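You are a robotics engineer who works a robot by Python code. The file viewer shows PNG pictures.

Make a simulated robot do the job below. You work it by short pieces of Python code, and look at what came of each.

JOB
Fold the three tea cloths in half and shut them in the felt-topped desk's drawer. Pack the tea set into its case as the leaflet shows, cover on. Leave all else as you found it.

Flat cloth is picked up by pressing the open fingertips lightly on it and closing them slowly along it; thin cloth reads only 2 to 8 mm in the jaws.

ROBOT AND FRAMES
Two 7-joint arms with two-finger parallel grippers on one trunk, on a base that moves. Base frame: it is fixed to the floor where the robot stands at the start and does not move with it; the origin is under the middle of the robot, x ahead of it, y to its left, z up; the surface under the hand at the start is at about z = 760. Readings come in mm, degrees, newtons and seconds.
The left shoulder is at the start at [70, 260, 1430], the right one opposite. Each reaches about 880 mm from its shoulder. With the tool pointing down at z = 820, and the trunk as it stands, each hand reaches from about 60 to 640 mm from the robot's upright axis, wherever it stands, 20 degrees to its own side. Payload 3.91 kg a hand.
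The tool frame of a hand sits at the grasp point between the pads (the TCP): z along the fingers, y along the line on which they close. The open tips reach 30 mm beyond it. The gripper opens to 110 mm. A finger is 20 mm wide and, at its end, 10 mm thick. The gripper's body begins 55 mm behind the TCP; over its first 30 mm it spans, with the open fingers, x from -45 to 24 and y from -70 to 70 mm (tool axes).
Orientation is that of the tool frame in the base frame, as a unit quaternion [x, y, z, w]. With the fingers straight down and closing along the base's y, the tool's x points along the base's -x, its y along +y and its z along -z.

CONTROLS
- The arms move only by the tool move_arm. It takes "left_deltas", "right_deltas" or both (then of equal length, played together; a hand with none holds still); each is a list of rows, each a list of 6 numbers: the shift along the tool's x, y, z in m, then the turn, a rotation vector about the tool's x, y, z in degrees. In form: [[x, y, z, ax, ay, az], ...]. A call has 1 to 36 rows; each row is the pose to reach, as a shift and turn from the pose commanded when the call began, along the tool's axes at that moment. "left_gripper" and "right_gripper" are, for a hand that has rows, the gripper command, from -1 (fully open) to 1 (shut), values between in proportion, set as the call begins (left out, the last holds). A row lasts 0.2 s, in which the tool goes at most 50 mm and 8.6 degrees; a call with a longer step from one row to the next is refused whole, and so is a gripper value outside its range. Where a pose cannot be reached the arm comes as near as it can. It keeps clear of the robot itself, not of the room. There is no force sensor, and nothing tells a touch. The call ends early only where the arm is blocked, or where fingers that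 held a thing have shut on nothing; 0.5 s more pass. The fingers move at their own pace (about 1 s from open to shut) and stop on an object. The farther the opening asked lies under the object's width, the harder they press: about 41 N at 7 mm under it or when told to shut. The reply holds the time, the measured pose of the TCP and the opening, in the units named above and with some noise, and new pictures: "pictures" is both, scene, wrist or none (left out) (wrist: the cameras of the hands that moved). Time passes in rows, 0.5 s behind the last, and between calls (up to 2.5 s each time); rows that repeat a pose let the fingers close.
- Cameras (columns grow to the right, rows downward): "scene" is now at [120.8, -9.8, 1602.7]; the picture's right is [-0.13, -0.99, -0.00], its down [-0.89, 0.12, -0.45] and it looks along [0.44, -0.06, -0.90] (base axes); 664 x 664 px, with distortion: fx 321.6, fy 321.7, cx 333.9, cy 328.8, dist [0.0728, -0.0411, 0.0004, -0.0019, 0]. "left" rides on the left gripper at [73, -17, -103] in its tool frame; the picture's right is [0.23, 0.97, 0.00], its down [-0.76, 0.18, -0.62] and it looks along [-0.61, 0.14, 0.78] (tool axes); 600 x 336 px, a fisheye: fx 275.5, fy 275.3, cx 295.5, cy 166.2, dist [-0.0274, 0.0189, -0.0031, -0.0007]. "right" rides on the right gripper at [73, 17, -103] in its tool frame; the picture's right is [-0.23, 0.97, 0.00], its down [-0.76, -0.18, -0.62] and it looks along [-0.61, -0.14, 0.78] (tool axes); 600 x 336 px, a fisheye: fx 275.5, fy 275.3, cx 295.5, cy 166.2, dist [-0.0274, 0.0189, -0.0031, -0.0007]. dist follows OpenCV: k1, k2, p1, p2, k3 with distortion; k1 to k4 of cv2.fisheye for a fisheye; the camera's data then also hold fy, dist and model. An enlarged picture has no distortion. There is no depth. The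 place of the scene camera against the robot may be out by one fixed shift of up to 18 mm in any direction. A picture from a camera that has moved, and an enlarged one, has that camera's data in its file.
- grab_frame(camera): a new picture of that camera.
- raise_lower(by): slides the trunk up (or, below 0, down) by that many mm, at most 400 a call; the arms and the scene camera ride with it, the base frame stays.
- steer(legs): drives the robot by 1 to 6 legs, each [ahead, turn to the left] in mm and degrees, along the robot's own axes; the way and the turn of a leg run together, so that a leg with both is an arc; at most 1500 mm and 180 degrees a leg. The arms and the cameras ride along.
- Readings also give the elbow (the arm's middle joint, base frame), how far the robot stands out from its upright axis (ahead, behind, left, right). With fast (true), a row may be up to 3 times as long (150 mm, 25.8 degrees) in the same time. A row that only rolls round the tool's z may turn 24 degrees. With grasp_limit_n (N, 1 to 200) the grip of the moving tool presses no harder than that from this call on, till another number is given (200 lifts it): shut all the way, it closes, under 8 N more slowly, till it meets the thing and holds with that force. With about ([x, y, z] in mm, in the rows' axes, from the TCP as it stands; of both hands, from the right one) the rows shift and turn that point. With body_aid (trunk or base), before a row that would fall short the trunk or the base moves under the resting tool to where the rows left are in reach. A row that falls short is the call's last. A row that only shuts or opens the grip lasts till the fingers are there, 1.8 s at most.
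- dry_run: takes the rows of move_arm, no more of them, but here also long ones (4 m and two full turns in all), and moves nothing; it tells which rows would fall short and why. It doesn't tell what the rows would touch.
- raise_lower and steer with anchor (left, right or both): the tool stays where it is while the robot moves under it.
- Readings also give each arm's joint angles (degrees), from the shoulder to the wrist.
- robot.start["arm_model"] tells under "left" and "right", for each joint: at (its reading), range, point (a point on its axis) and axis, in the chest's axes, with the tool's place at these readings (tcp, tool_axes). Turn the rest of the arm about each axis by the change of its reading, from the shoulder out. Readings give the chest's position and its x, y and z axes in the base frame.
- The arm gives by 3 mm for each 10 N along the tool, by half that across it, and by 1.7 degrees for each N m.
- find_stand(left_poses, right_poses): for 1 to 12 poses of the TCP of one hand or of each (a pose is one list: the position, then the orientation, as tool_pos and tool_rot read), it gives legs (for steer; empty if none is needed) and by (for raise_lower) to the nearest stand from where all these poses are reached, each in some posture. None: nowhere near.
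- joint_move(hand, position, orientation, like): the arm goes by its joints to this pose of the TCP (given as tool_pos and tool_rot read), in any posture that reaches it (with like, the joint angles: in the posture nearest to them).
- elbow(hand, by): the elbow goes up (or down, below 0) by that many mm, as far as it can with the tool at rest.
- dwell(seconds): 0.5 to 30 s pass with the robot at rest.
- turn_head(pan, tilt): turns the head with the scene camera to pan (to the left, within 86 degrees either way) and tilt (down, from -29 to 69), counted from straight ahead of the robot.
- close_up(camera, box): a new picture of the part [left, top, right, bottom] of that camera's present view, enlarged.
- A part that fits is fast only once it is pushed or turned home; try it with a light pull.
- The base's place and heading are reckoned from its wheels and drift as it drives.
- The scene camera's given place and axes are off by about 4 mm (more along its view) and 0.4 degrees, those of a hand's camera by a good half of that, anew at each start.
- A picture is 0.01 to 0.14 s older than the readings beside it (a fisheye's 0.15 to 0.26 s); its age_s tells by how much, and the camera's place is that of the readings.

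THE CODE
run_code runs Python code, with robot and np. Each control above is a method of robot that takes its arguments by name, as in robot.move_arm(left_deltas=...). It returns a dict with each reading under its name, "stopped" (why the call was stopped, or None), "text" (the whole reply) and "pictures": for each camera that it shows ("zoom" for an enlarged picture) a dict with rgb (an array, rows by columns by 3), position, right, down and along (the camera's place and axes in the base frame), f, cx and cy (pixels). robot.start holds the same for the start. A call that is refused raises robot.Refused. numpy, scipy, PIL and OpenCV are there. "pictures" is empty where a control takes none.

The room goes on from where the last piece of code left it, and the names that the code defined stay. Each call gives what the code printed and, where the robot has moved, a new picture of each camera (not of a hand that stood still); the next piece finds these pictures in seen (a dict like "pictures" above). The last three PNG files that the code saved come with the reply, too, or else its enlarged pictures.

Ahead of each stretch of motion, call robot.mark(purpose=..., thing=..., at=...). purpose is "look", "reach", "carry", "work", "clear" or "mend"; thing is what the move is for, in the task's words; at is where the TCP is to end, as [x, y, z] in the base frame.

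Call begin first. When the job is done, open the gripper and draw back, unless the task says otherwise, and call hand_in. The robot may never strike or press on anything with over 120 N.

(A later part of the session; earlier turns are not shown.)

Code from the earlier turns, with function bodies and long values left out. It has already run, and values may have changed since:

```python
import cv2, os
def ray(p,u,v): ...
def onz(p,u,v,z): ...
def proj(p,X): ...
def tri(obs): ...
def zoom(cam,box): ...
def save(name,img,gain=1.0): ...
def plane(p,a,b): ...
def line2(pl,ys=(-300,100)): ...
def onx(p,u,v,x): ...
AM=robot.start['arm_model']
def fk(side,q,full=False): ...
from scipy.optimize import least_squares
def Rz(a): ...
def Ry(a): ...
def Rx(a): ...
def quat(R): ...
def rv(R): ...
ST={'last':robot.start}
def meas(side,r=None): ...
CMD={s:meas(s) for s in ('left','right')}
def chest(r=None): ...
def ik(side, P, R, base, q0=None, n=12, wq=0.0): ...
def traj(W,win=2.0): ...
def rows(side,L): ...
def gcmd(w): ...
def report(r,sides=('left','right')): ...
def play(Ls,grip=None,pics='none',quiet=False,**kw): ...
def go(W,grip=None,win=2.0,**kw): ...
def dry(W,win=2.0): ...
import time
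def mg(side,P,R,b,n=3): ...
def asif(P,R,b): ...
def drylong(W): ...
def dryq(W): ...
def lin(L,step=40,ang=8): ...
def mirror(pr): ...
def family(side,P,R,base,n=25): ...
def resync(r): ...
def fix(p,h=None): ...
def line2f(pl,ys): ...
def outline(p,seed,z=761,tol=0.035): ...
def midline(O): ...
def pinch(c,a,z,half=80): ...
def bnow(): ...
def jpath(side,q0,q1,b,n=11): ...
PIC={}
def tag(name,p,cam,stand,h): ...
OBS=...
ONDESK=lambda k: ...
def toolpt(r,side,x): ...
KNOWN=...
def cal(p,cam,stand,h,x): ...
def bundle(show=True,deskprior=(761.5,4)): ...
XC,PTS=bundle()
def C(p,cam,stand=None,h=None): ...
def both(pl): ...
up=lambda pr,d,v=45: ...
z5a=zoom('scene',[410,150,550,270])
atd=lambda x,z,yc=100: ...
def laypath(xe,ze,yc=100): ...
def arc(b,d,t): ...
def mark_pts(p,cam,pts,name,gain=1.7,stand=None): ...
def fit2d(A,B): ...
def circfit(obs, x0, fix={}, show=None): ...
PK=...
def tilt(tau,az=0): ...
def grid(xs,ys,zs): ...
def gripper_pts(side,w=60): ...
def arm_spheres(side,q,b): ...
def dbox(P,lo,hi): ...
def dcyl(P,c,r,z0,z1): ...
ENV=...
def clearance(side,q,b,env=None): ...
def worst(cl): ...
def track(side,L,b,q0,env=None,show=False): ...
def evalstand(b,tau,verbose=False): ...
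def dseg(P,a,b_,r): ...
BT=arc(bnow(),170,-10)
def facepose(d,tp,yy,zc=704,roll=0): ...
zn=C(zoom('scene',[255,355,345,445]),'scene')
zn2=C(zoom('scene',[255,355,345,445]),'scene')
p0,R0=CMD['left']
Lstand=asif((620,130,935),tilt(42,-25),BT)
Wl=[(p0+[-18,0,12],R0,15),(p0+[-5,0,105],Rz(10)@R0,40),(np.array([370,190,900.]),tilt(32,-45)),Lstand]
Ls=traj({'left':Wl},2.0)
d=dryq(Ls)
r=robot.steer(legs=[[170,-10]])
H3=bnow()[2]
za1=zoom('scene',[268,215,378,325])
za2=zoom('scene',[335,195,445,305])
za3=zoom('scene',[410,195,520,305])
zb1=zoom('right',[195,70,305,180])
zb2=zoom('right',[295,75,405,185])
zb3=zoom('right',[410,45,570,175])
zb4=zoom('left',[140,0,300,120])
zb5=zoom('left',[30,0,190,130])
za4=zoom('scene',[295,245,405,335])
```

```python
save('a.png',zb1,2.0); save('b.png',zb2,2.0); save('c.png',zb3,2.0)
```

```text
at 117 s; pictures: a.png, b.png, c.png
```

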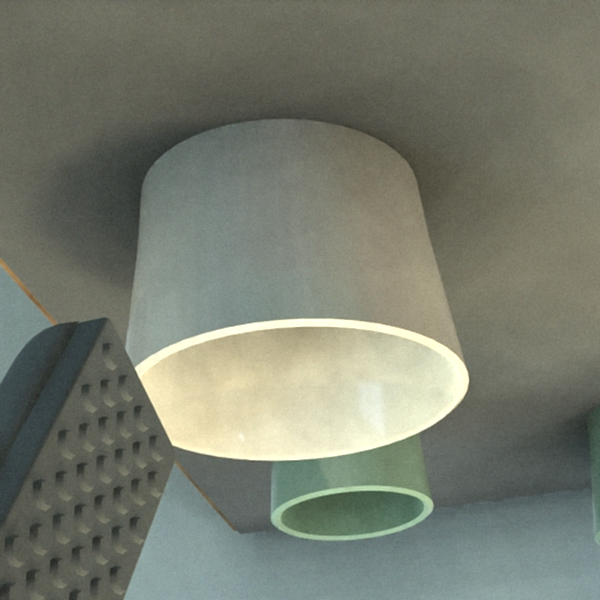

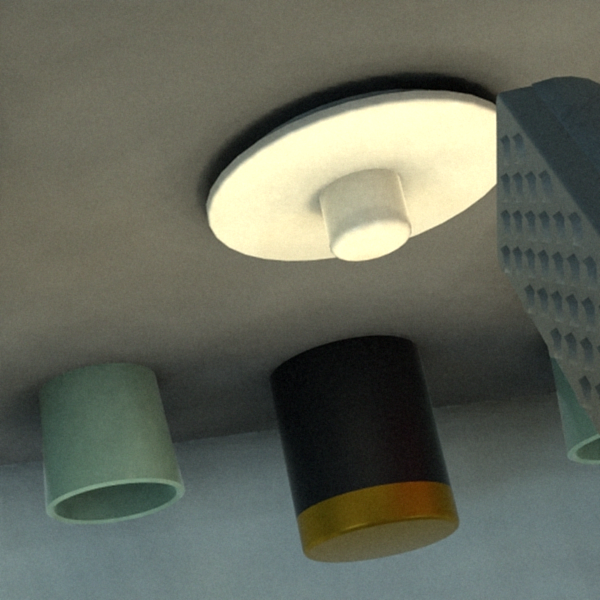

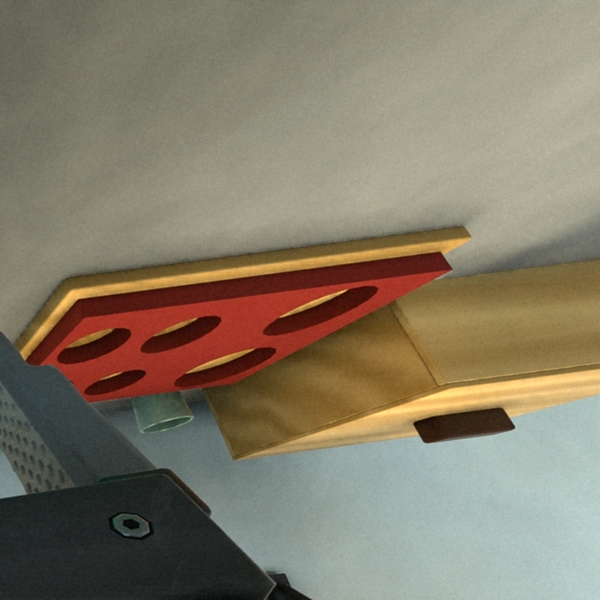

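```python
save('a.png',zb4,2.2); save('b.png',zb5,2.2); save('c.png',za4,1.8)
```

```text
at 117 s; pictures: a.png, b.png, c.png
```

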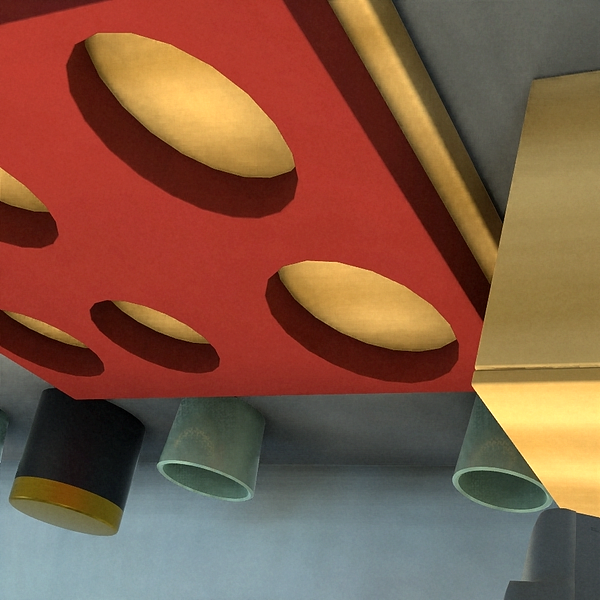

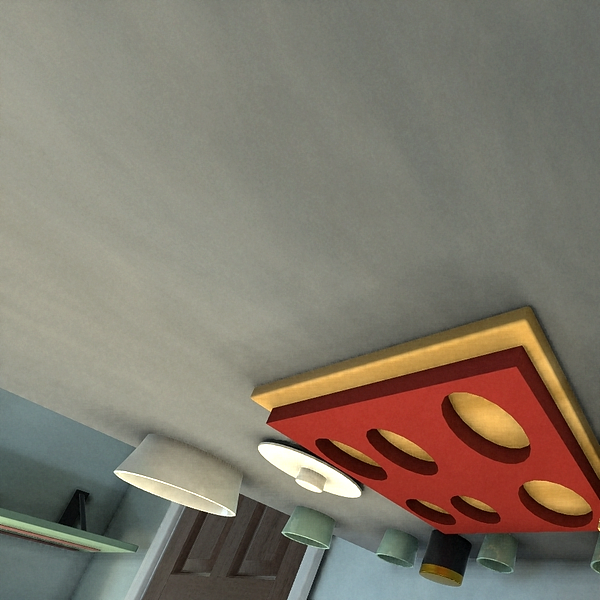

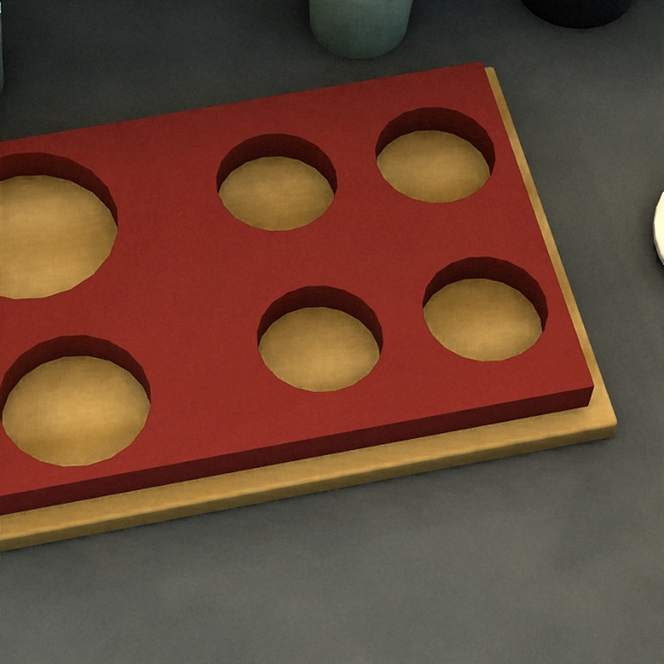

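```python
for n_ in ('za1','za2','za3','za4','za5'): tag(n_,globals()[n_],'scene',2,H3)
for n_ in ('zb1','zb2','zb3'): tag(n_,globals()[n_],'right',2,H3)
for n_ in ('zb4','zb5','zb6'): tag(n_,globals()[n_],'left',2,H3)
tag('z5a',z5a,'scene',1,6.06)
OBS['redFL']+=[('za1',52,279)]; OBS['redFR']+=[('za1',643,181),('za2',241,299),('za4',483,63),('zb4',79,399)]
OBS['redNL']+=[('za1',110,625),('zb3',453,269),('zb5',518,365)]; OBS['redNR']+=[('za2',354,624),('za4',594,385),('zb3',85,317),('zb5',266,423)]
OBS['redNLb']=[('za1',115,643),('zb3',441,251),('zb5',523,346)]; OBS['redNRb']=[('za2',350,645),('za4',590,406),('zb3',75,299),('zb5',272,408)]
OBS['covTNR']=[('zb3',441,385),('zb4',472,383),('zcov',576,403)]; OBS['covTFR']=[('zb3',234,459),('zcov',577,142),('zR',418,523)]
CIR={
'cup1':((841,11,807,24.5),{'za1':[(42,132),(163,127),(104,83),(100,176)],'zb4':[(453,482),(490,466),(515,512)],'zT':[(70,147),(161,148),(115,112),(115,182)],'zT1':[(82,142),(170,142),(126,106),(126,174)],'zL':[(466,547),(524,553),(494,529),(497,570)]}),
'cup2':((848,-178,807,24.5),{'za1':[(468,66),(586,68),(526,22),(528,111)],'za2':[(64,185),(183,186),(123,141),(124,230)],'zb4':[(157,466),(254,496)],'zT':[(391,112),(481,116),(434,79),(438,149)],'zL':[(242,502),(309,524),(262,488),(290,537)]}),
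'cup3':((845,-375,807,24.5),{'za2':[(510,126),(628,134),(562,89),(576,174)],'za3':[(62,123),(182,131),(115,86),(130,172)],'zb2':[(46,507),(184,487),(112,480),(112,521)],'z5a':[(211,200),(301,214),(250,178),(262,236)]}),
'cup4':((778,-486,807,24.5),{'za3':[(341,193),(464,208),(393,156),(411,247)],'zb1':[(271,519),(434,504),(352,486),(345,541)],'z5a':[(415,274),(508,287),(455,248),(468,313)],'zV1':[(166,431),(247,441),(203,409),(211,464)]}),
'pot':((658,-480,815,41),{'za3':[(407,385),(616,425),(493,321),(531,486)],'zb1':[(469,381),(310,318),(275,461),(135,369)],'z5a':[(441,411),(598,436),(505,366),(533,480)],'zF':[(195,438),(365,462),(265,383),(292,518)]}),
'pot_b':((658,-480,760,33),{'za3':[(375,470),(470,547)],'zb1':[(285,119),(141,195),(414,172)],'zU1':[(414,443),(481,500)]}),
'caddy':((846,-279,832,28),{'za2':[(293,100),(428,106),(356,53),(364,151)],'zb2':[(305,555),(458,523),(340,562)],'z5a':[(50,158),(151,166),(97,128),(105,195)],'zL':[(71,490),(160,527),(138,538)]}),
'caddy_b':((846,-279,760,27),{'za2':[(274,215),(338,264)],'zb2':[(271,372),(360,338),(413,342)],'zU1':[(82,238),(33,200)]}),
'lid':((693,-317,768,42),{'za2':[(414,470),(611,478),(505,391),(520,552)],'zb2':[(207,218),(285,261),(420,97)],'zV1':[(381,270),(520,268),(452,327)]}),
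'knob':((693,-317,782,11),{'za2':[(496,449),(548,452),(521,426),(523,472)],'zb2':[(330,248),(411,229),(365,262)],'zV1':[(434,287),(469,287),(451,303)]}),
'p_pot':((736,-11,786,37),{'za1':[(100,346),(280,338),(190,271),(190,418)],'zb4':[(265,293),(458,352),(315,260),(408,382)],'zT':PK['pot'][1][1]}),
'p_caddy':((649,-18,786,30),{'za1':[(160,520),(313,516),(236,454),(238,585)],'zb4':[(66,68),(297,185),(100,32),(250,218)],'zT':PK['caddy'][1][1],'zL':PK['caddy'][3][1]}),
'p_BL':((740,-118,786,25.5),{'za1':[(379,302),(499,300),(438,252),(439,350)],'zb4':[(89,311),(220,358),(118,300),(188,373)],'zT':PK['BL'][1][1],'zL':PK['BL'][3][1]}),
'p_BR':((740,-186,786,25.5),{'za1':[(538,274),(658,274),(597,226),(598,322)],'za2':[(134,393),(255,393),(194,345),(195,441)],'zT':PK['BR'][0][1],'zL':PK['BR'][2][1]}),
'p_FL':((660,-120,786,25.5),{'za1':[(419,457),(545,456),(482,404),(483,511)],'za2':[(15,577),(143,577),(78,524),(79,631)],'zT':PK['FL'][1][1],'zL':PK['FL'][3][1]}),
'p_FR':((661,-188,786,25.5),{'za2':[(181,547),(308,547),(244,495),(245,600)],'zT':PK['FR'][0][1],'zL':PK['FR'][2][1]}),
}
def camray(p,u,v):
    q=dict(p); q['right'],q['down'],q['along']=np.eye(3); return ray(q,u,v)
def circres(o,d,x):
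    X=o+d*((x[2]-o[2])/d[:,2])[:,None]; w=X[:,:2]-x[:2]; rr=np.linalg.norm(w,axis=1); n=np.c_[w/rr[:,None],0*rr]; t=np.cross([0,0,1.],n)
    m=np.cross(d,t); m/=np.linalg.norm(m,axis=1)[:,None]; return (rr-x[3])*np.abs((n*m).sum(1))
NST=3; REF=2
def bundle2(show=True,x_init=None):
    names=list(OBS); cn=list(CIR); nb=22+3*NST; np_=nb+3*len(names)
    X0=[tri([(PIC[n][0],u,v) for n,u,v in OBS[k]])[0] for k in names]
    OR={k:[(n,camray(PIC[n][0],u,v)) for n,u,v in OBS[k]] for k in names}
    CR={k:{n:np.array([camray(PIC[n][0],*q) for q in pts]) for n,pts in CIR[k][1].items()} for k in cn}
    KR=[(n,X,camray(PIC[n][0],u,v)) for n,X,u,v in KNOWN]; cache={}
    def f(x,det=False):
        key=x[:nb].tobytes()
        if key not in cache:
            if len(cache)>3: cache.clear()
            P={n:cal(*PIC[n],x) for n in PIC}; cache[key]={n:(p['position'],np.array([p['right'],p['down'],p['along']]),p['f']) for n,p in P.items()}
        P=cache[key]; res=[]; D=[]
        def add(n,X,cr,s=0.5,st=None):
            o,A,ff=P[n]; d=cr@A; w=X-o
            if st is not None: pass
            e=w-d*(w@d); res.extend(e/np.hypot(s,np.sqrt(w@w)/ff)); return round(float(np.sqrt(e@e)),1)
        for j,k in enumerate(names):
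            X=x[nb+3*j:nb+3*j+3]; D.append((k,X,[(n,add(n,X,cr)) for n,cr in OR[k]]))
            if ONDESK(k): res.append((X[2]-x[21]-1.0)/0.7)
        for n,X,cr in KR:
            st=PIC[n][2]; dd=x[22+3*st:25+3*st]*(st!=REF); D.append(('known',X,[(n,add(n,Rz(dd[2])@X+[dd[0],dd[1],0],cr,1.0))]))
        cs={k:x[np_+4*j:np_+4*j+4] for j,k in enumerate(cn)}
        for k in cn:
            dd=[]
            for n,cr in CR[k].items():
                o,A,ff=P[n]; e=circres(o,cr@A,cs[k]); res.extend(e/np.hypot(0.5,np.linalg.norm(cs[k][:3]-o)/ff)); dd.append((n,round(float(np.abs(e).max()),1)))
            D.append((k,cs[k],dd))
            if k.endswith('_b') : res.extend((cs[k][:2]-cs[k[:-2]][:2])/0.2); res.append((cs[k][2]-x[21])/0.3)
        res.extend((cs['knob'][:2]-cs['lid'][:2])/0.2)
        for k in cn:
            if k in('cup2','cup3','cup4'): res.extend((cs[k][2:]-cs['cup1'][2:])/0.2)
            if k.startswith('p_'): res.append((cs[k][2]-x[nb+3*names.index('redNL')+2])/0.3)
        for k in ('redNR','redFL','redFR'): res.append((x[nb+3*names.index(k)+2]-x[nb+3*names.index('redNL')+2])/0.3)
        res.extend(x[0:3]/[3,3,5]); res.extend(x[3:6]/0.3)
        for i in (6,12): res.extend(x[i:i+3]/[1.7,1.7,2.7]); res.extend(x[i+3:i+6]/0.18)
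        res.extend(x[18:21]/10); res.append((x[21]-759.8)/0.7); res.extend(x[22:nb]/np.tile([6,6,.7],NST))
        return D if det else np.array(res)
    x0=np.r_[XC[:22],np.zeros(3*NST),np.ravel(X0),np.ravel([CIR[k][0] for k in cn])]
    s=least_squares(f,x0,loss='soft_l1',max_nfev=25); x=s.x
    if show:
        with np.printoptions(precision=2): print('scene',x[:6],x[18:21],'\nleft',x[6:12],'\nright',x[12:18],'\ndesk',x[21],'stands',x[22:nb],'cost',s.cost,len(s.fun))
        for d in f(x,True):
            if not ONDESK(d[0]): print(*d)
    return x[:nb],{k:x[nb+3*j:nb+3*j+3] for j,k in enumerate(names)},{k:x[np_+4*j:np_+4*j+4] for j,k in enumerate(cn)}
t0=time.time(); XC,PTS,G=bundle2(); print(time.time()-t0)
```

```text
scene [-0.69 -0.19  0.77  0.16 -0.04 -0.31] [ 4.24  9.75 -1.98] 
left [ 1.68  0.19 -4.31 -0.06 -0.   -0.22] 
right [-2.72  0.71 -1.47 -0.02 -0.11 -0.3 ] 
desk 759.8480970531111 stands [ 0.95 -1.25 -0.25  0.75 -1.   -0.21  0.   -0.    0.  ] cost 53.6594600461217 542
redNL [610.8  35.  787.4] [('zL', 2.0), ('zR', 0.1), ('zT', 0.6), ('zT1', 0.3), ('za1', 0.2), ('zb3', 0.9), ('zb5', 1.3)]
redNR [ 616.8 -225.4  787.4] [('zL', 0.1), ('zR', 0.9), ('zT', 0.3), ('zT1', 0.7), ('za2', 0.1), ('za4', 0.1), ('zb3', 0.7), ('zb5', 0.1)]
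redFL [781.1  38.2 787.5] [('zL', 0.9), ('zR', 1.5), ('zT', 0.4), ('zT1', 0.9), ('za1', 0.3)]
redFR [ 786.4 -221.7  787.4] [('zL', 0.8), ('zR', 1.4), ('zT', 0.4), ('zT1', 0.4), ('za1', 0.4), ('za2', 0.3), ('za4', 0.7), ('zb4', 1.6)]
redNLb [611.4  34.9 771.6] [('za1', 0.2), ('zb3', 0.3), ('zb5', 0.4)]
redNRb [ 616.7 -226.6  771.4] [('za2', 0.1), ('za4', 0.1), ('zb3', 0.3), ('zb5', 0.5)]
covTNR [670.2  75.2 854. ] [('zb3', 2.5), ('zb4', 0.4), ('zcov', 1.7)]
covTFR [853.1  78.6 856.5] [('zb3', 1.1), ('zcov', 0.1), ('zR', 1.0)]
known [ 531.7 -308.6 1007.6] [('zF', 0.5)]
known [ 531.7 -428.6 1007.6] [('zF', 0.7)]
known [ 614.2   56.  1000.3] [('zG', 0.7)]
cup1 [842.8   6.9 805.8  26.1] [('za1', 0.2), ('zb4', 0.5), ('zT', 0.2), ('zT1', 1.1), ('zL', 1.4)]
cup2 [ 843.7 -180.9  805.8   26.1] [('za1', 0.3), ('za2', 0.2), ('zb4', 0.0), ('zT', 0.9), ('zL', 0.6)]
cup3 [ 837.8 -383.   805.8   26.1] [('za2', 0.4), ('za3', 0.5), ('zb2', 0.4), ('z5a', 0.9)]
cup4 [ 774.  -488.8  805.8   26.1] [('za3', 0.4), ('zb1', 0.8), ('z5a', 0.2), ('zV1', 0.8)]
pot [ 657.9 -485.2  814.1   41.2] [('za3', 0.4), ('zb1', 0.5), ('z5a', 0.4), ('zF', 0.5)]
pot_b [ 657.9 -485.2  759.8   34. ] [('za3', 0.5), ('zb1', 0.4), ('zU1', 0.1)]
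caddy [ 848.  -285.2  831.    28.8] [('za2', 0.3), ('zb2', 0.4), ('z5a', 1.2), ('zL', 0.6)]
caddy_b [ 848.  -285.2  759.9   28.1] [('za2', 0.5), ('zb2', 0.7), ('zU1', 0.6)]
lid [ 689.4 -319.3  768.2   42. ] [('za2', 0.4), ('zb2', 0.6), ('zV1', 1.4)]
knob [ 689.4 -319.3  784.9   11.1] [('za2', 1.5), ('zb2', 0.6), ('zV1', 1.9)]
p_pot [737.2 -14.6 787.5  37.5] [('za1', 0.2), ('zb4', 0.4), ('zT', 0.3)]
p_caddy [649.2 -20.4 787.4  30.5] [('za1', 0.2), ('zb4', 0.1), ('zT', 0.3), ('zL', 0.2)]
p_BL [ 739.6 -120.9  787.5   25.5] [('za1', 0.2), ('zb4', 0.5), ('zT', 0.2), ('zL', 0.3)]
p_BR [ 741.  -190.   787.5   25.5] [('za1', 0.2), ('za2', 0.2), ('zT', 0.4), ('zL', 0.6)]
p_FL [ 659.3 -122.5  787.4   25.6] [('za1', 0.1), ('za2', 0.3), ('zT', 0.1), ('zL', 0.3)]
p_FR [ 660.8 -191.8  787.5   25.7] [('za2', 0.2), ('zT', 0.1), ('zL', 0.2)]
26.076241493225098
at 117 s; pictures: none, as the robot has not moved
```

```python
def gripper_pts(side,w=70):
    sy=-17 if side=='left' else 17
    body=grid([-24,0,24],np.linspace(-70,70,15),[-55,-70,-85]); body2=grid([-26,26],np.linspace(-78,78,15),[-88,-103,-118])
    box=grid([-46],[-27,0,27],[-62,-85,-110]); cam=grid([58,78,98],[sy-21,sy,sy+21],[-88,-108,-128])
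    wrist=np.array([[43*np.cos(t),43*np.sin(t),z] for t in np.linspace(0,6.28,9)[:-1] for z in (-125,-150)])
    return np.vstack([body,body2,box,cam,wrist])
ENV['cover']=lambda P:np.minimum(dbox(P,[667,75,760],[856,357,856]),dbox(P,[750,182,850],[772,252,882]))
ENV['tray']=lambda P:dbox(P,[601,-235,760],[795,47,788])
b=bnow(); qL=ST['last']['left_joint angles']; qR=ST['last']['right_joint angles']
def grasp(pt,R,loc): return (np.array(pt,float)-R@np.array(loc,float),R)
CUPLOC=(-1.5,0,14)
for tau in (38,42,46):
  for az in (5,10,15,20):
    R=tilt(tau,az); P_,_=grasp(G['cup1'][:3],R,CUPLOC); o=[]
    for dz in (0,35):
        q,e,m=ik('left',P_+[-dz*.5,0,dz],R,b,q0=[50,5,-60,60,-45,-55,90],wq=0.002); cl,pts=clearance('left',q,b)
        o.append((e,m,{k:v for k,v in cl.items() if min(v)<45}))
    print(tau,az,q.round(),pts[3].round(),*o)
```

```text
38 5 [ 54.   2. -64.  56. -29. -63.  95.] [ 511.  225. 1067.] (np.float64(0.0), np.float64(21.1), {'shelf': (31, 127), 'tray': (109, 37), 'cover': (71, 4)}) (np.float64(0.0), np.float64(25.2), {'shelf': (14, 92), 'cover': (98, 24)})
38 10 [ 54.   0. -64.  54. -28. -66.  97.] [ 510.  213. 1067.] (np.float64(0.0), np.float64(18.9), {'shelf': (32, 127), 'tray': (109, 37), 'cover': (77, 8)}) (np.float64(0.0), np.float64(23.4), {'shelf': (14, 92), 'cover': (105, 26)})
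38 15 [ 54.  -2. -63.  51. -26. -69.  99.] [ 508.  200. 1068.] (np.float64(0.0), np.float64(16.3), {'shelf': (33, 127), 'tray': (109, 37), 'cover': (77, 12)}) (np.float64(0.0), np.float64(21.4), {'shelf': (15, 92), 'cover': (106, 29)})
38 20 [ 54.  -4. -62.  48. -23. -71. 100.] [ 507.  186. 1070.] (np.float64(0.0), np.float64(13.3), {'shelf': (35, 127), 'tray': (109, 37), 'cover': (78, 18)}) (np.float64(0.0), np.float64(19.2), {'shelf': (15, 92), 'cover': (106, 33)})
42 5 [ 53.   4. -69.  59. -23. -63.  95.] [ 509.  233. 1063.] (np.float64(0.0), np.float64(22.4), {'tray': (99, 27), 'cover': (64, 3)}) (np.float64(0.0), np.float64(26.6), {'shelf': (27, 98), 'cover': (90, 19)})
42 10 [ 53.   2. -69.  57. -22. -66.  97.] [ 508.  220. 1063.] (np.float64(0.0), np.float64(20.0), {'tray': (99, 27), 'cover': (68, 7)}) (np.float64(0.0), np.float64(24.6), {'shelf': (27, 98), 'cover': (97, 22)})
42 15 [ 53.  -1. -68.  54. -20. -69.  99.] [ 507.  206. 1065.] (np.float64(0.0), np.float64(17.3), {'tray': (99, 27), 'cover': (70, 13)}) (np.float64(0.0), np.float64(22.4), {'shelf': (27, 98), 'cover': (97, 26)})
42 20 [ 54.  -3. -68.  50. -18. -72. 100.] [ 506.  190. 1067.] (np.float64(0.0), np.float64(14.1), {'tray': (99, 27), 'cover': (72, 19)}) (np.float64(0.0), np.float64(20.1), {'shelf': (27, 98), 'cover': (98, 31)})
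46 5 [ 53.   5. -75.  61. -16. -64.  94.] [ 508.  239. 1061.] (np.float64(0.0), np.float64(23.3), {'tray': (87, 17), 'cover': (56, 1)}) (np.float64(0.0), np.float64(27.7), {'shelf': (38, 103), 'cover': (82, 15)})
46 10 [ 54.   3. -74.  58. -15. -67.  97.] [ 508.  225. 1062.] (np.float64(0.0), np.float64(20.8), {'tray': (87, 17), 'cover': (58, 7)}) (np.float64(0.0), np.float64(25.5), {'shelf': (38, 103), 'cover': (86, 18)})
46 15 [ 54.   0. -74.  55. -14. -70.  99.] [ 507.  210. 1063.] (np.float64(0.0), np.float64(17.9), {'tray': (88, 17), 'cover': (61, 14)}) (np.float64(0.0), np.float64(23.2), {'shelf': (37, 103), 'cover': (88, 23)})
46 20 [ 54.  -2. -73.  51. -13. -72. 100.] [ 505.  193. 1065.] (np.float64(0.0), np.float64(14.4), {'tray': (88, 17), 'cover': (66, 20)}) (np.float64(0.0), np.float64(20.6), {'shelf': (37, 103), 'cover': (90, 29)})
at 117 s; pictures: none, as the robot has not moved
```

```python
def finger_pts(w):
    return np.vstack([grid([-10,10],[s*w/2,s*(w/2+t)],[z]) for s in (-1,1) for z,t in ((30,10),(20,10),(10,14),(-10,15),(-30,17),(-42,26),(-55,26))])
def check(Ls,w,env=None,skip=(),step=1):
    env={k:v for k,v in (env or ENV).items() if k not in skip}; b=bnow()
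    for s,L in Ls.items():
        LL=L[::step]+([L[-1]] if step>1 else []); T=track(s,LL,b,ST['last'][s+'_joint angles'],env); ww=w[s] if isinstance(w,dict) else w
        best={}
        for (P_,R_),t_ in zip(LL,T):
            cl,_=clearance(s,t_[4],b,env); fp=finger_pts(ww)@R_.T+P_
            for k in env: best[k]=np.minimum(best.get(k,[999]*3),[cl[k][0],cl[k][1],env[k](fp).min()])
        print(s,len(L),'rows; arm/hand/fingers',{k:v.round().astype(int).tolist() for k,v in best.items() if v.min()<50},'margin',min(t_[3] for t_ in T),'err',max(t_[2] for t_ in T),'end q',T[-1][4].round(),'elbow',T[-1][5].round())
    d=dryq(Ls); print(d); return d.startswith('every')
def back(pr,d,v=45,up=0): return (pr[0]-d*pr[1][:,2]+[0,0,up],pr[1],v)
POTLOC=(-3,0,8)
gL=grasp(G['cup1'][:3],tilt(42,18),CUPLOC); gR=grasp(G['pot'][:3],tilt(38,-8),POTLOC)
W={'left':[([660,55,925],tilt(42,-2)),back(gL,105,45,0),back(gL,55,30)],'right':[([520,-450,905],tilt(36,3)),back(gR,110),back(gR,65,30)]}
Ls=traj(W,2.0); check(Ls,{'left':72,'right':104})
W2={'left':W['left']+[gL+(15,)],'right':W['right']+[gR+(15,)]}; check(traj(W2,2.0),{'left':72,'right':104},step=2)
```

```text
left 10 rows; arm/hand/fingers {'shelf': [8, 60, 134], 'tray': [140, 68, 39], 'cover': [109, 41, 27]} margin 0.0 err 9.3 end q [ 54.  -2. -69.  55. -25. -74. 107.] elbow [ 507.  197. 1067.]
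right 10 rows; arm/hand/fingers {} margin 14.3 err 0.0 end q [ 43.  68. -71. 106. -29. -39. 104.] elbow [ 271. -609. 1163.]
left hand would fall short: row 4, 5, 6 (row 4: joint 5, 7 at its end (1 is at the shoulder); short by 24.0 mm and 6.0 degrees; another posture of the arm reaches the last pose; with body_aid the robot looks for a place from which the rows are in reach)
left 14 rows; arm/hand/fingers {'shelf': [3, 62, 134], 'wall': [132, 79, 42], 'desk': [127, 55, 26], 'tray': [99, 27, 25], 'cover': [73, 16, 19]} margin 0.0 err 8.1 end q [ 55.  -8. -71.  35. -13. -60.  96.] elbow [ 502.  160. 1073.]
right 14 rows; arm/hand/fingers {'desk': [140, 68, 29]} margin 14.3 err 0.0 end q [ 43.  60. -75.  92. -22. -34.  98.] elbow [ 302. -585. 1131.]
left hand would fall short: row 4, 5, 6 (row 4: joint 5, 7 at its end (1 is at the shoulder); short by 31.0 mm and 7.0 degrees; another posture of the arm reaches the last pose; with body_aid the robot looks for a place from which the rows are in reach)
at 117 s; pictures: scene
```

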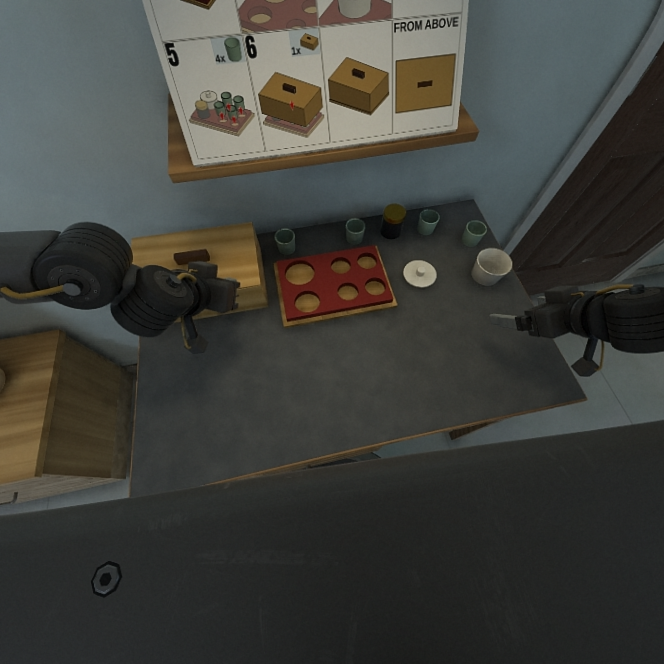

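```python
for wl in ([([640,30,905],tilt(42,-24)),([720,-10,872],tilt(42,-8)),back(gL,55,30)],
           [([620,10,890],tilt(42,-28)),([715,-20,858],tilt(42,-10)),back(gL,55,30)],
           [([610,0,875],tilt(44,-30)),([720,-25,850],tilt(43,-10)),back(gL,45,30)]):
    check(traj({'left':wl},2.0),{'left':72})
```

```text
left 10 rows; arm/hand/fingers {'shelf': [24, 87, 145], 'tray': [140, 68, 39], 'cover': [103, 38, 18]} margin 20.8 err 0.0 end q [ 53.  -2. -68.  56. -21. -75. 102.] elbow [ 503.  198. 1061.]
every row is in reach
left 11 rows; arm/hand/fingers {'shelf': [24, 91, 146], 'tray': [140, 68, 39], 'cover': [102, 32, 23]} margin 20.6 err 0.0 end q [ 52.  -2. -68.  56. -20. -75. 101.] elbow [ 502.  198. 1059.]
every row is in reach
left 12 rows; arm/hand/fingers {'shelf': [30, 99, 147], 'tray': [132, 60, 32], 'cover': [92, 27, 24]} margin 20.4 err 0.0 end q [ 52.  -2. -68.  54. -17. -73.  98.] elbow [ 501.  194. 1059.]
every row is in reach
at 117 s; pictures: scene
```

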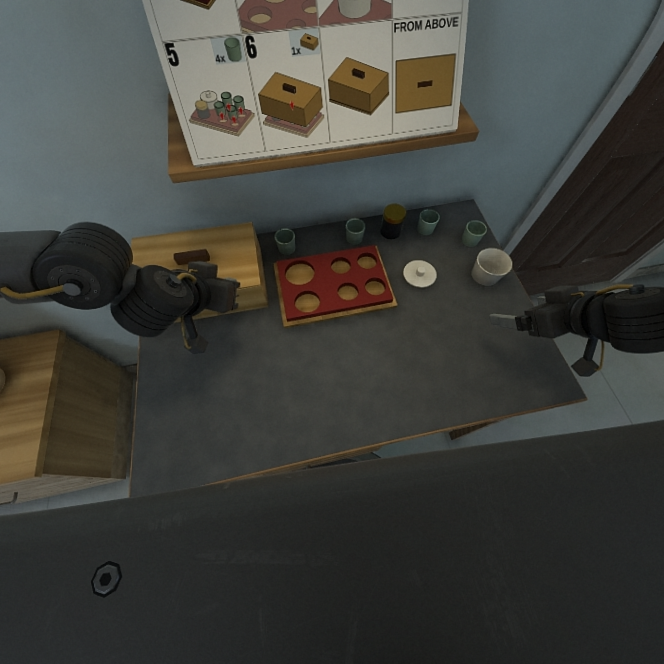

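```python
W={'left':[([622,20,892],tilt(42,-26)),([690,-18,866],tilt(42,-10)),([750,-18,850],tilt(42,4),35)],'right':[([530,-455,900],tilt(36,2)),back(gR,100),back(gR,65,30)]}
Ls=traj(W,2.0); assert check(Ls,{'left':72,'right':104})
robot.mark(purpose='reach',thing='tea pot, and the cup behind its pocket',at=gR[0].tolist())
r=play(Ls,grip={'left':72,'right':104})
print(clearance('left',r['left_joint angles'],bnow())[0])
def ring(c,r=None,z=None,n=90):
    t=np.linspace(0,2*np.pi,n); r=c[3] if r is None else r; z=c[2] if z is None else z
    return np.stack([c[0]+r*np.cos(t),c[1]+r*np.sin(t),np.full(n,z)],1)
def overlay(p,cam,curves,gain=1.9):
    q=C(p,cam); im=np.clip(p['rgb']*gain,0,255).astype(np.uint8).copy()
    for cv_ in curves:
        for u,v in proj(q,cv_):
            if 0<=u<im.shape[1] and 0<=v<im.shape[0]: cv2.circle(im,(int(round(u)),int(round(v))),1,(255,0,255),-1)
    return im
def zoom_at(cam,X,half,pic=None):
    p=pic or robot.grab_frame(camera=cam)['pictures'][cam]; u,v=proj(C(p,cam),X)[0]; Hh,Ww=p['rgb'].shape[:2]
    u=np.clip(u,half,Ww-half); v=np.clip(v,half,Hh-half); return zoom(cam,[int(u-half),int(v-half),int(u+half),int(v+half)])
zc1=zoom_at('left',G['cup1'][:3]-[0,0,20],70); zc2=zoom_at('right',G['pot'][:3]-[0,0,20],100)
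save('a.png',np.hstack([overlay(zc1,'left',[ring(G['cup1'],n=40)],2.4),overlay(zc2,'right',[ring(G['pot'],n=40),ring(G['pot_b'],n=40)])]))
```

```text
left 9 rows; arm/hand/fingers {'tray': [134, 62, 33], 'cover': [99, 33, 17]} margin 20.5 err 0.0 end q [ 50.   5. -71.  73. -27. -73. 102.] elbow [ 494.  245. 1042.]
right 9 rows; arm/hand/fingers {} margin 14.5 err 0.0 end q [ 44.  68. -72. 106. -29. -39. 104.] elbow [ 272. -609. 1164.]
every row is in reach
  left pos [748.1 -18.  850.9] err [-1.9  0.   0.9] rot err [-0.2  0.2 -0. ] grip 71.7 q [65.5, 1.9, -93.5, 68.1, -52.2, -59.2, 145.2] elbow [539.0, 218.0, 1121.0]
  right pos [ 609.2 -478.1  871. ] err [-1.9  0.5  1.2] rot err [ 0.1 -0.   0. ] grip 104.1 q [72.9, 67.3, -112.1, 106.7, -18.5, -37.2, 113.0] elbow [308.0, -609.0, 1218.0]
  t 119.3 stopped None base [112.2, 1.3, -3.4] chest [111.8, 1.3, 1279.8]
{'shelf': (20, 102), 'wall': (208, 172), 'desk': (171, 92), 'tray': (143, 64), 'cover': (109, 33), 'brkR': (218, 224), 'brkL': (94, 157)}
at 119 s; pictures: scene, right, left, a.png
```

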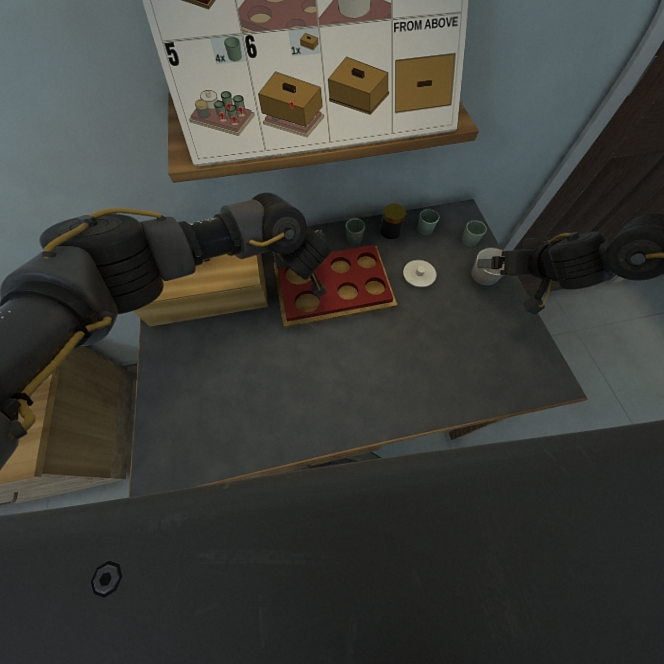

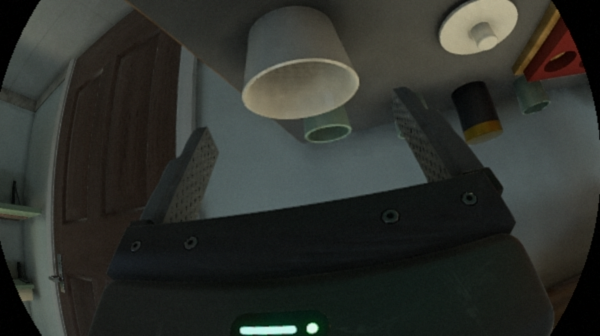

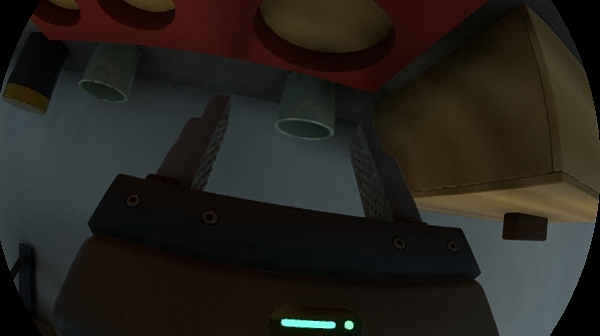

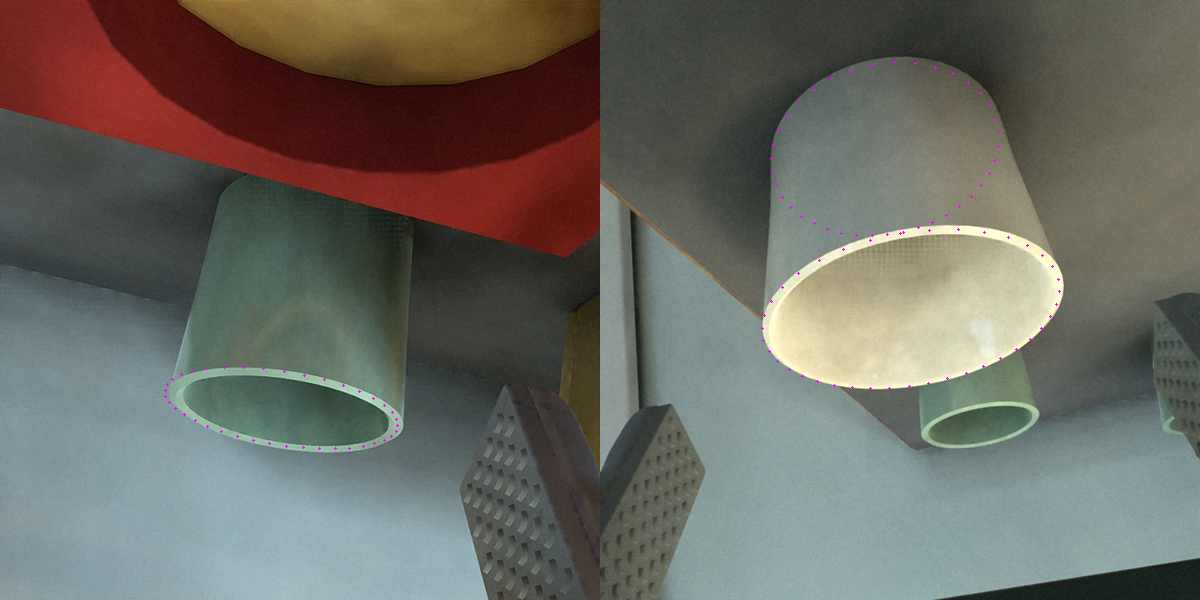

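```python
def jac(side,q):
    p,R,pts,axs=fk(side,q,True); return p,R,np.vstack([np.cross(axs,p-pts).T/1000.,axs.T])
def sim(side,L,b,q0,kl=0.0,lim=20.):
    Rc=Rz(b[2]); c=np.array([b[0],b[1],b[3]]); q=np.array(q0,float); rg=np.array(AM[side]['range']); out=[]
    for P_,R_ in L:
        Pl=Rc.T@(P_-c); Rl=Rc.T@R_
        for it in range(12):
            p,R,J=jac(side,q); e=np.r_[(Pl-p)/1000,np.radians(rv(Rl@R.T))]; Jp=J.T@np.linalg.inv(J@J.T+1e-5*np.eye(6))
            g=np.maximum(0,lim-(q-rg[:,0]))-np.maximum(0,lim-(rg[:,1]-q))
            dq=np.degrees(Jp@e)*(0.4 if it<6 else 1)+(np.eye(7)-Jp@J)@(kl*g); q=np.clip(q+dq,rg[:,0],rg[:,1])
        out.append(q.copy())
    return out
for s,q0 in (('left',[74.2,39.7,-101.8,124.5,-44.2,-56,129]),('right',[71.6,83.8,-116.5,130.3,-12.9,-36.6,91])):
    print(s,'real',r[s+'_joint angles'])
    for kl,lim in ((0,20),(0.03,20),(0.03,35)): print('  ',kl,lim,sim(s,Ls[s],bnow(),q0,kl,lim)[-1])
for s in CMD: CMD[s]=(meas(s)[0],CMD[s][1])
b=bnow()
def famrep(side,pr):
    last=-99
    for q,e in family(side,*pr,b,n=30):
        if e[2]-last<12: continue
        last=e[2]; cl,_=clearance(side,q,b); print('  ',q.round(),e.round(),'shelf',cl['shelf'][0],'cover',cl['cover'][0],'desk',cl['desk'][0])
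print('left now'); famrep('left',CMD['left']); print('left grasp'); famrep('left',gL)
print('right now'); famrep('right',CMD['right'])
pR=grasp([*G['p_pot'][:2],771.5+54.3+25],tilt(38,22),POTLOC); print('right over pocket'); famrep('right',pR)
```

```text
left real [65.5, 1.9, -93.5, 68.1, -52.2, -59.2, 145.2]
   0 20 [ 65.4   1.7 -93.8  67.4 -51.5 -59.  144.6]
   0.03 20 [ 65.4   1.7 -93.8  67.4 -51.5 -59.  144.6]
   0.03 35 [ 63.4   2.4 -90.1  67.8 -50.  -61.3 140. ]
right real [72.9, 67.3, -112.1, 106.7, -18.5, -37.2, 113.0]
   0 20 [  73.4   66.8 -112.9  106.1  -18.2  -36.9  113.2]
   0.03 20 [  73.4   66.8 -112.9  106.1  -18.2  -36.9  113.2]
   0.03 35 [  72.1   67.  -111.2  106.1  -18.7  -36.9  112.8]
left now
   [ 28. -15. -39.  68.  53. -58.  -5.] [379. 127. 973.] shelf 79 cover 110 desk 139
   [ 38.   1. -62.  74.  20. -75.  48.] [439. 221. 990.] shelf 64 cover 84 desk 141
   [ 41.   3. -65.  75.   5. -76.  65.] [ 455.  236. 1003.] shelf 60 cover 80 desk 154
   [ 46.   5. -68.  74. -14. -75.  86.] [ 476.  244. 1023.] shelf 55 cover 89 desk 162
   [ 60.   3. -85.  69. -48. -65. 133.] [ 527.  229. 1094.] shelf 30 cover 109 desk 167
   [  86.  -15. -142.   69.  -47.  -29. -170.] [ 548.  121. 1233.] shelf 34 cover 112 desk 176
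left grasp
   [ 49. -10. -58.  34.  10. -60.  67.] [ 478.  145. 1051.] shelf 63 cover 53 desk 128
   [ 53.  -8. -68.  35.  -8. -60.  90.] [ 496.  157. 1069.] shelf 53 cover 68 desk 127
   [ 62. -11. -87.  26. -31. -49. 123.] [ 512.  133. 1109.] shelf 26 cover 81 desk 129
right now
   [ 13.  13.  35. 101. -79. -68.  53.] [ 266. -373.  931.] shelf 196 cover 508 desk 101
   [  7.  38.   5. 104. -61. -53.  76.] [ 218. -501.  989.] shelf 188 cover 528 desk 155
   [  7.  42.  -1. 104. -57. -51.  79.] [ 217. -521. 1007.] shelf 187 cover 530 desk 171
   [ 10.  51. -13. 105. -51. -47.  86.] [ 220. -554. 1043.] shelf 185 cover 533 desk 192
   [ 13.  56. -22. 105. -46. -45.  90.] [ 226. -572. 1069.] shelf 184 cover 534 desk 192
   [ 20.  62. -37. 106. -40. -42.  95.] [ 239. -591. 1104.] shelf 182 cover 534 desk 192
   [ 34.  66. -58. 106. -33. -40. 101.] [ 258. -605. 1144.] shelf 181 cover 532 desk 193
   [  73.  -12.  105.  103.   69.  -58. -171.] [ 525. -231. 1160.] shelf 113 cover 366 desk 205
   [ 56.  69. -89. 106. -25. -38. 108.] [ 284. -611. 1187.] shelf 180 cover 529 desk 193
   [  83.   65. -127.  107.  -14.  -37.  117.] [ 326. -604. 1239.] shelf 179 cover 526 desk 194
right over pocket
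   [ 24. -10. -27.  80.   0. -68.   4.] [ 345. -193.  952.] shelf 64 cover 142 desk 123
   [ 20. -23. -14.  79.  24. -64. -34.] [ 324. -117.  966.] shelf 65 cover 145 desk 130
   [ 36.   3. -45.  78. -29. -62.  52.] [ 405. -272.  985.] shelf 49 cover 145 desk 144
   [ 41.   6. -52.  77. -35. -59.  65.] [ 427. -290. 1005.] shelf 47 cover 148 desk 160
   [ 62.   9. -88.  77. -39. -44. 104.] [ 499. -314. 1104.] shelf 36 cover 154 desk 177
   [ 69.   8. -99.  77. -37. -39. 114.] [ 515. -307. 1138.] shelf 29 cover 152 desk 178
   [  84.   -0. -129.   78.  -27.  -29.  140.] [ 541. -258. 1223.] shelf 25 cover 146 desk 182
at 119 s; pictures: none, as the robot has not moved
```

```python
def lowered(side,q,dz,b):
    q=np.array(q,float); p0,R0,pts,_=fk(side,q,True); z0=pts[3][2]
    for it in range(400):
        p,R,J=jac(side,q); n=np.linalg.svd(J)[2][-1]; z=fk(side,q,True)[2][3][2]
        if abs(z-z0-dz)<1: break
        gz=fk(side,q+n*.1,True)[2][3][2]-z; e=np.r_[(p0-p)/1000,np.radians(rv(R0@R.T))]
        q=q+n*np.sign(gz*(z0+dz-z))*0.7+np.degrees(np.linalg.pinv(J)@e)
    return q
def simrep(side,keys,q0,env=None,w=70):
    env=env or ENV; q=np.array(q0,float); cur=None; rg=np.array(AM[side]['range']); b=bnow(); prev=CMD[side]
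    for name,prs in keys:
        L=lin([prev]+[x[:2] for x in prs],step=35,ang=8)[1:]; prev=L[-1]; Q=sim(side,L,b,q,0.03,15); q=Q[-1]; best={}
        for qq in Q:
            cl,pts=clearance(side,qq,b,env)
            for k in cl: best[k]=min(best.get(k,999),min(cl[k]))
        m=min(np.minimum(qq-rg[:,0],rg[:,1]-qq).min() for qq in Q)
        print(f'{name:8s}',q.round(),'elbow',pts[3].round(),'margin',round(m),{k:v for k,v in best.items() if v<45})
    return q
def upv(pr,d,v=45): return (pr[0]+np.array(d,float),pr[1],v)
ZB=771.5
def place(name,R,h,loc): return grasp([*G['p_'+name][:2],ZB+h],R,loc)
LIDLOC=(10,0,30); CADLOC=(-2,0,10)
def lidpose(xy,z,R):
    f=np.r_[R[:2,2]/np.linalg.norm(R[:2,2]),0]; return grasp(np.array([xy[0],xy[1],z])-2*f,R,LIDLOC)
pP=place('pot',tilt(38,22),54.3,POTLOC); gD=lidpose(G['lid'],770.7,tilt(35,0)); pD=lidpose(G['p_pot'],ZB+54.3+3+2.5,tilt(35,22))
gC=grasp(G['caddy'][:3]-[0,0,8],tilt(42,3),CADLOC); pC=place('caddy',tilt(42,25),63,CADLOC)
g2=grasp(G['cup2'][:3],tilt(42,20),CUPLOC); p2=place('BR',tilt(42,8),46,CUPLOC)
g3=grasp(G['cup3'][:3],tilt(40,-5),CUPLOC); p3=place('FL',tilt(40,5),46,CUPLOC)
g4=grasp(G['cup4'][:3],tilt(35,-10),CUPLOC); p4=place('FR',tilt(35,0),46,CUPLOC)
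RSEQ=[('pot',[gR]),('potP',[upv(gR,[0,0,45]),upv(pP,[-10,-60,35]),upv(pP,[0,0,25]),pP]),('lid',[back(pP,45),back(gD,70),gD]),('lidP',[upv(gD,[0,0,50]),upv(pD,[-20,-100,20]),upv(pD,[0,0,15]),pD]),
('caddy',[back(pD,35),upv(back(gC,80),[0,0,0]),gC]),('caddyP',[upv(gC,[-25,0,40]),upv(pC,[0,-100,35]),upv(pC,[0,0,25]),pC]),('wait',[back(pC,45),([600,-330,880],tilt(42,15))]),
('cup2',[back(g2,60),g2]),('BR',[upv(g2,[-8,0,38]),upv(p2,[0,0,26]),p2]),('cup3',[back(p2,40),back(g3,60),g3]),('FL',[upv(g3,[-20,0,38]),upv(p3,[-20,-130,28]),upv(p3,[0,0,26]),p3]),('cup4',[back(p3,40),back(g4,60),g4]),('FR',[upv(g4,[0,0,40]),upv(p4,[0,0,28]),p4])]
for dz in (0,-130,-190):
    print('elbow by',dz); simrep('right',RSEQ,lowered('right',r['right_joint angles'],dz,b) if dz else r['right_joint angles'])
```

```text
elbow by 0
pot      [  68.   59. -113.   92.  -13.  -31.  111.] elbow [ 347. -583. 1187.] margin 34 {}
potP     [  70.    6. -107.   74.  -32.  -36.  117.] elbow [ 518. -295. 1142.] margin 29 {'shelf': 27, 'cover': 44}
lid      [  67.   41. -110.   92.  -24.  -40.  119.] elbow [ 428. -506. 1154.] margin 31 {'shelf': 40}
lidP     [  73.    7. -104.   77.  -41.  -35.  123.] elbow [ 526. -297. 1165.] margin 30 {'shelf': 16}
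caddy    [  70.   24. -107.   58.  -21.  -21.  111.] elbow [ 492. -408. 1150.] margin 32 {'shelf': 5, 'brkR': 31}
caddyP   [  68.   14. -110.   97.  -26.  -53.  117.] elbow [ 505. -344. 1129.] margin 36 {'shelf': -3, 'brkR': 23}
wait     [  71.   59. -115.  117.   -8.  -41.   96.] elbow [ 350. -584. 1198.] margin 26 {}
cup2     [  69.   16. -109.   55.  -17.  -14.  102.] elbow [ 504. -362. 1139.] margin 31 {'shelf': 8, 'tray': 27, 'brkR': 38}
BR       [  69.   27. -108.   87.  -22.  -44.  116.] elbow [ 479. -428. 1143.] margin 38 {'shelf': -6, 'tray': 39, 'brkR': 22}
cup3     [  69.   30. -106.   55.  -21.  -18.  113.] elbow [ 473. -443. 1148.] margin 39 {'shelf': 20}
FL       [  65.   21. -105.   99.  -39.  -61.  135.] elbow [ 486. -390. 1119.] margin 31 {'shelf': 23}
cup4     [  68.   43. -102.   63.  -26.  -17.  111.] elbow [ 423. -516. 1161.] margin 26 {}
FR       [  66.   28. -101.  100.  -46.  -55.  140.] elbow [ 471. -434. 1132.] margin 26 {}
elbow by -130
pot      [ 20.  51. -33.  90. -34. -40.  79.] elbow [ 259. -553. 1054.] margin 46 {}
potP     [ 43.   7. -61.  74. -31. -54.  69.] elbow [ 436. -297. 1015.] margin 30 {'cover': 44}
lid      [ 25.  34. -38.  91. -37. -54.  75.] elbow [ 314. -470.  998.] margin 23 {}
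lidP     [ 44.   5. -52.  76. -44. -60.  74.] elbow [ 440. -288. 1018.] margin 22 {'shelf': 26}
caddy    [ 46.  21. -47.  57. -26. -38.  61.] elbow [ 433. -391. 1043.] margin 27 {'shelf': 4, 'brkR': 29}
caddyP   [ 34.  15. -64.  97. -23. -62.  66.] elbow [ 383. -348.  981.] margin 37 {'shelf': 10, 'brkR': 21}
wait     [ 17.  50. -32. 116. -43. -45.  79.] elbow [ 248. -547. 1043.] margin 27 {}
cup2     [ 46.  14. -48.  53. -29. -31.  50.] elbow [ 447. -346. 1038.] margin 33 {'shelf': 22, 'tray': 27, 'brkR': 39}
BR       [ 33.  23. -49.  87. -23. -55.  64.] elbow [ 368. -403.  991.] margin 38 {'shelf': 25, 'tray': 39, 'brkR': 34}
cup3     [ 43.  25. -39.  54. -27. -38.  59.] elbow [ 416. -420. 1042.] margin 47 {'shelf': 24}
FL       [ 32.  23. -63. 100. -18. -71.  76.] elbow [ 363. -395.  984.] margin 34 {'shelf': 28}
cup4     [ 34.  31. -18.  60. -37. -44.  54.] elbow [ 363. -463. 1025.] margin 30 {}
FR       [ 24.  22. -39. 100. -39. -73.  78.] elbow [ 325. -395.  962.] margin 30 {}
elbow by -190
pot      [ 13.  42. -14.  90. -40. -45.  67.] elbow [ 244. -516. 1008.] margin 38 {}
potP     [ 39.   5. -53.  74. -28. -57.  58.] elbow [ 416. -285.  995.] margin 27 {'cover': 44}
lid      [ 18.  27. -22.  91. -37. -58.  60.] elbow [ 291. -429.  963.] margin 16 {}
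lidP     [ 38.   2. -43.  77. -39. -65.  60.] elbow [ 417. -270.  995.] margin 21 {'shelf': 27}
caddy    [ 42.  17. -35.  57. -24. -42.  49.] elbow [ 423. -374. 1023.] margin 24 {'shelf': 6, 'brkR': 32}
caddyP   [ 28.  13. -56.  97. -20. -64.  54.] elbow [ 355. -332.  958.] margin 34 {'shelf': 12, 'brkR': 24}
wait     [  9.  38. -11. 115. -58. -48.  72.] elbow [ 229. -493.  985.] margin 25 {}
cup2     [ 42.  10. -34.  53. -28. -36.  37.] elbow [ 434. -327. 1019.] margin 26 {'shelf': 25, 'tray': 27, 'brkR': 41}
BR       [ 26.  18. -37.  87. -20. -58.  50.] elbow [ 344. -373.  964.] margin 34 {'shelf': 29, 'tray': 39, 'brkR': 35}
cup3     [ 39.  21. -25.  54. -24. -42.  44.] elbow [ 407. -399. 1020.] margin 42 {'shelf': 29}
FL       [ 27.  20. -57. 100.  -9. -71.  61.] elbow [ 339. -380.  963.] margin 34 {'shelf': 32}
cup4     [ 31.  24.  -2.  61. -33. -51.  36.] elbow [ 360. -427.  998.] margin 34 {}
FR       [ 18.  18. -33. 101. -26. -75.  59.] elbow [ 298. -369.  940.] margin 35 {}
at 119 s; pictures: none, as the robot has not moved
```

```python
CADLOC=(0,0,14)
gC=grasp([*G['caddy'][:2],812],tilt(48,3),CADLOC); pC=place('caddy',tilt(48,25),52.2,CADLOC)
RSEQ[4]=('caddy',[back(pD,35),(np.array([690,-270,860.]),tilt(44,8)),upv(back(gC,60),[0,0,-15]),gC]); RSEQ[5]=('caddyP',[upv(gC,[-25,0,20]),upv(gC,[-90,10,42]),upv(pC,[0,-100,32]),upv(pC,[0,0,25]),pC])
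q_=simrep('right',RSEQ,lowered('right',r['right_joint angles'],-160,b))
p1=place('BL',tilt(42,-10),46,CUPLOC)
park=(np.array([560,120,880.]),tilt(42,-40))
CH=np.array([761.,217.,869.])
gV=grasp(CH,tilt(42,0),(0,0,16)); pV=grasp([699,-93.5,869+11.7],tilt(42,1.2),(0,0,16))
LSEQ=[('cup1',[upv(back(gL,35),[0,0,-8]),gL]),('park',[upv(gL,[-10,-3,38]),(np.array([690,-20,862.]),tilt(42,0)),(np.array([590,30,875.]),tilt(42,-25)),park]),('BL',[(np.array([590,-90,890.]),tilt(42,-20)),upv(p1,[0,0,28]),p1]),
('cover',[back(p1,50),(np.array([600,60,930.]),tilt(42,-15)),back(gV,70),gV]),('coverP',[upv(gV,[-10,0,20]),upv(gV,[-80,-10,60]),upv(gV,[-90,-40,105]),upv(pV,[0,0,92]),pV])]
E3={k:v for k,v in ENV.items() if k!='cover'}
for dz in (-85,-110):
    print('left',dz); q_=simrep('left',LSEQ[:3],lowered('left',r['left_joint angles'],dz,b)); sv=CMD['left']; CMD['left']=p1; simrep('left',LSEQ[3:],q_,env=E3); CMD['left']=sv
```

```text
pot      [ 16.  47. -23.  90. -37. -42.  73.] elbow [ 250. -536. 1030.] margin 42 {}
potP     [ 41.   6. -57.  74. -29. -55.  64.] elbow [ 425. -291. 1004.] margin 29 {'cover': 44}
lid      [ 21.  31. -29.  91. -38. -56.  68.] elbow [ 302. -450.  979.] margin 19 {}
lidP     [ 41.   4. -47.  77. -42. -63.  67.] elbow [ 428. -279. 1005.] margin 21 {'shelf': 26}
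caddy    [ 40.  20. -43.  60. -16. -36.  51.] elbow [ 411. -387. 1018.] margin 26 {'shelf': 39, 'tray': 28}
caddyP   [ 27.  15. -63.  97.  -1. -58.  44.] elbow [ 343. -346.  954.] margin 36 {'tray': 44}
wait     [  7.  30.  -1. 114. -66. -51.  68.] elbow [ 227. -456.  959.] margin 17 {}
cup2     [ 40.   8. -28.  53. -27. -39.  30.] elbow [ 428. -316. 1010.] margin 20 {'shelf': 27, 'tray': 27, 'brkR': 43}
BR       [ 24.  15. -32.  87. -18. -59.  42.] elbow [ 334. -356.  952.] margin 32 {'shelf': 31, 'tray': 39, 'brkR': 36}
cup3     [ 38.  18. -19.  55. -22. -44.  37.] elbow [ 403. -386. 1011.] margin 38 {'shelf': 32}
FL       [ 24.  19. -54. 100.  -4. -72.  54.] elbow [ 328. -372.  954.] margin 33 {'shelf': 35}
cup4     [ 30.  20.   5.  62. -30. -54.  28.] elbow [ 361. -409.  989.] margin 33 {}
FR       [ 16.  16. -31. 102. -19. -75.  50.] elbow [ 288. -358.  933.] margin 32 {}
left -85
cup1     [ 55.  -8. -72.  34. -14. -59.  97.] elbow [ 501.  157. 1077.] margin 15 {'shelf': 44, 'tray': 27, 'cover': 16}
park     [ 32.  43. -62. 125. -39. -53.  81.] elbow [ 378.  487. 1039.] margin 18 {'shelf': 24, 'cover': 23}
BL       [ 55.  -6. -85.  59. -26. -59. 104.] elbow [ 501.  172. 1069.] margin 17 {'tray': 39}
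cover    [ 26.  26. -28.  97. -34. -68.  69.] elbow [384. 396. 980.] margin 16 {}
coverP   [ 51.  -4. -68.  76. -52. -83. 123.] elbow [ 490.  182. 1051.] margin 7 {'shelf': 43}
left -110
cup1     [ 51.  -9. -64.  35.  -0. -61.  80.] elbow [ 488.  155. 1059.] margin 14 {'tray': 27, 'cover': 16}
park     [ 11.  27. -24. 124. -68. -56.  74.] elbow [301. 409. 948.] margin 16 {'shelf': 24, 'cover': 23}
BL       [ 47.  -5. -75.  61. -11. -63.  80.] elbow [ 472.  177. 1031.] margin 17 {'tray': 39}
cover    [ 19.  15. -16.  98. -16. -72.  38.] elbow [350. 337. 942.] margin 20 {}
coverP   [ 46.  -2. -68.  80. -22. -86.  94.] elbow [ 471.  197. 1024.] margin 13 {'shelf': 43}
at 119 s; pictures: none, as the robot has not moved
```

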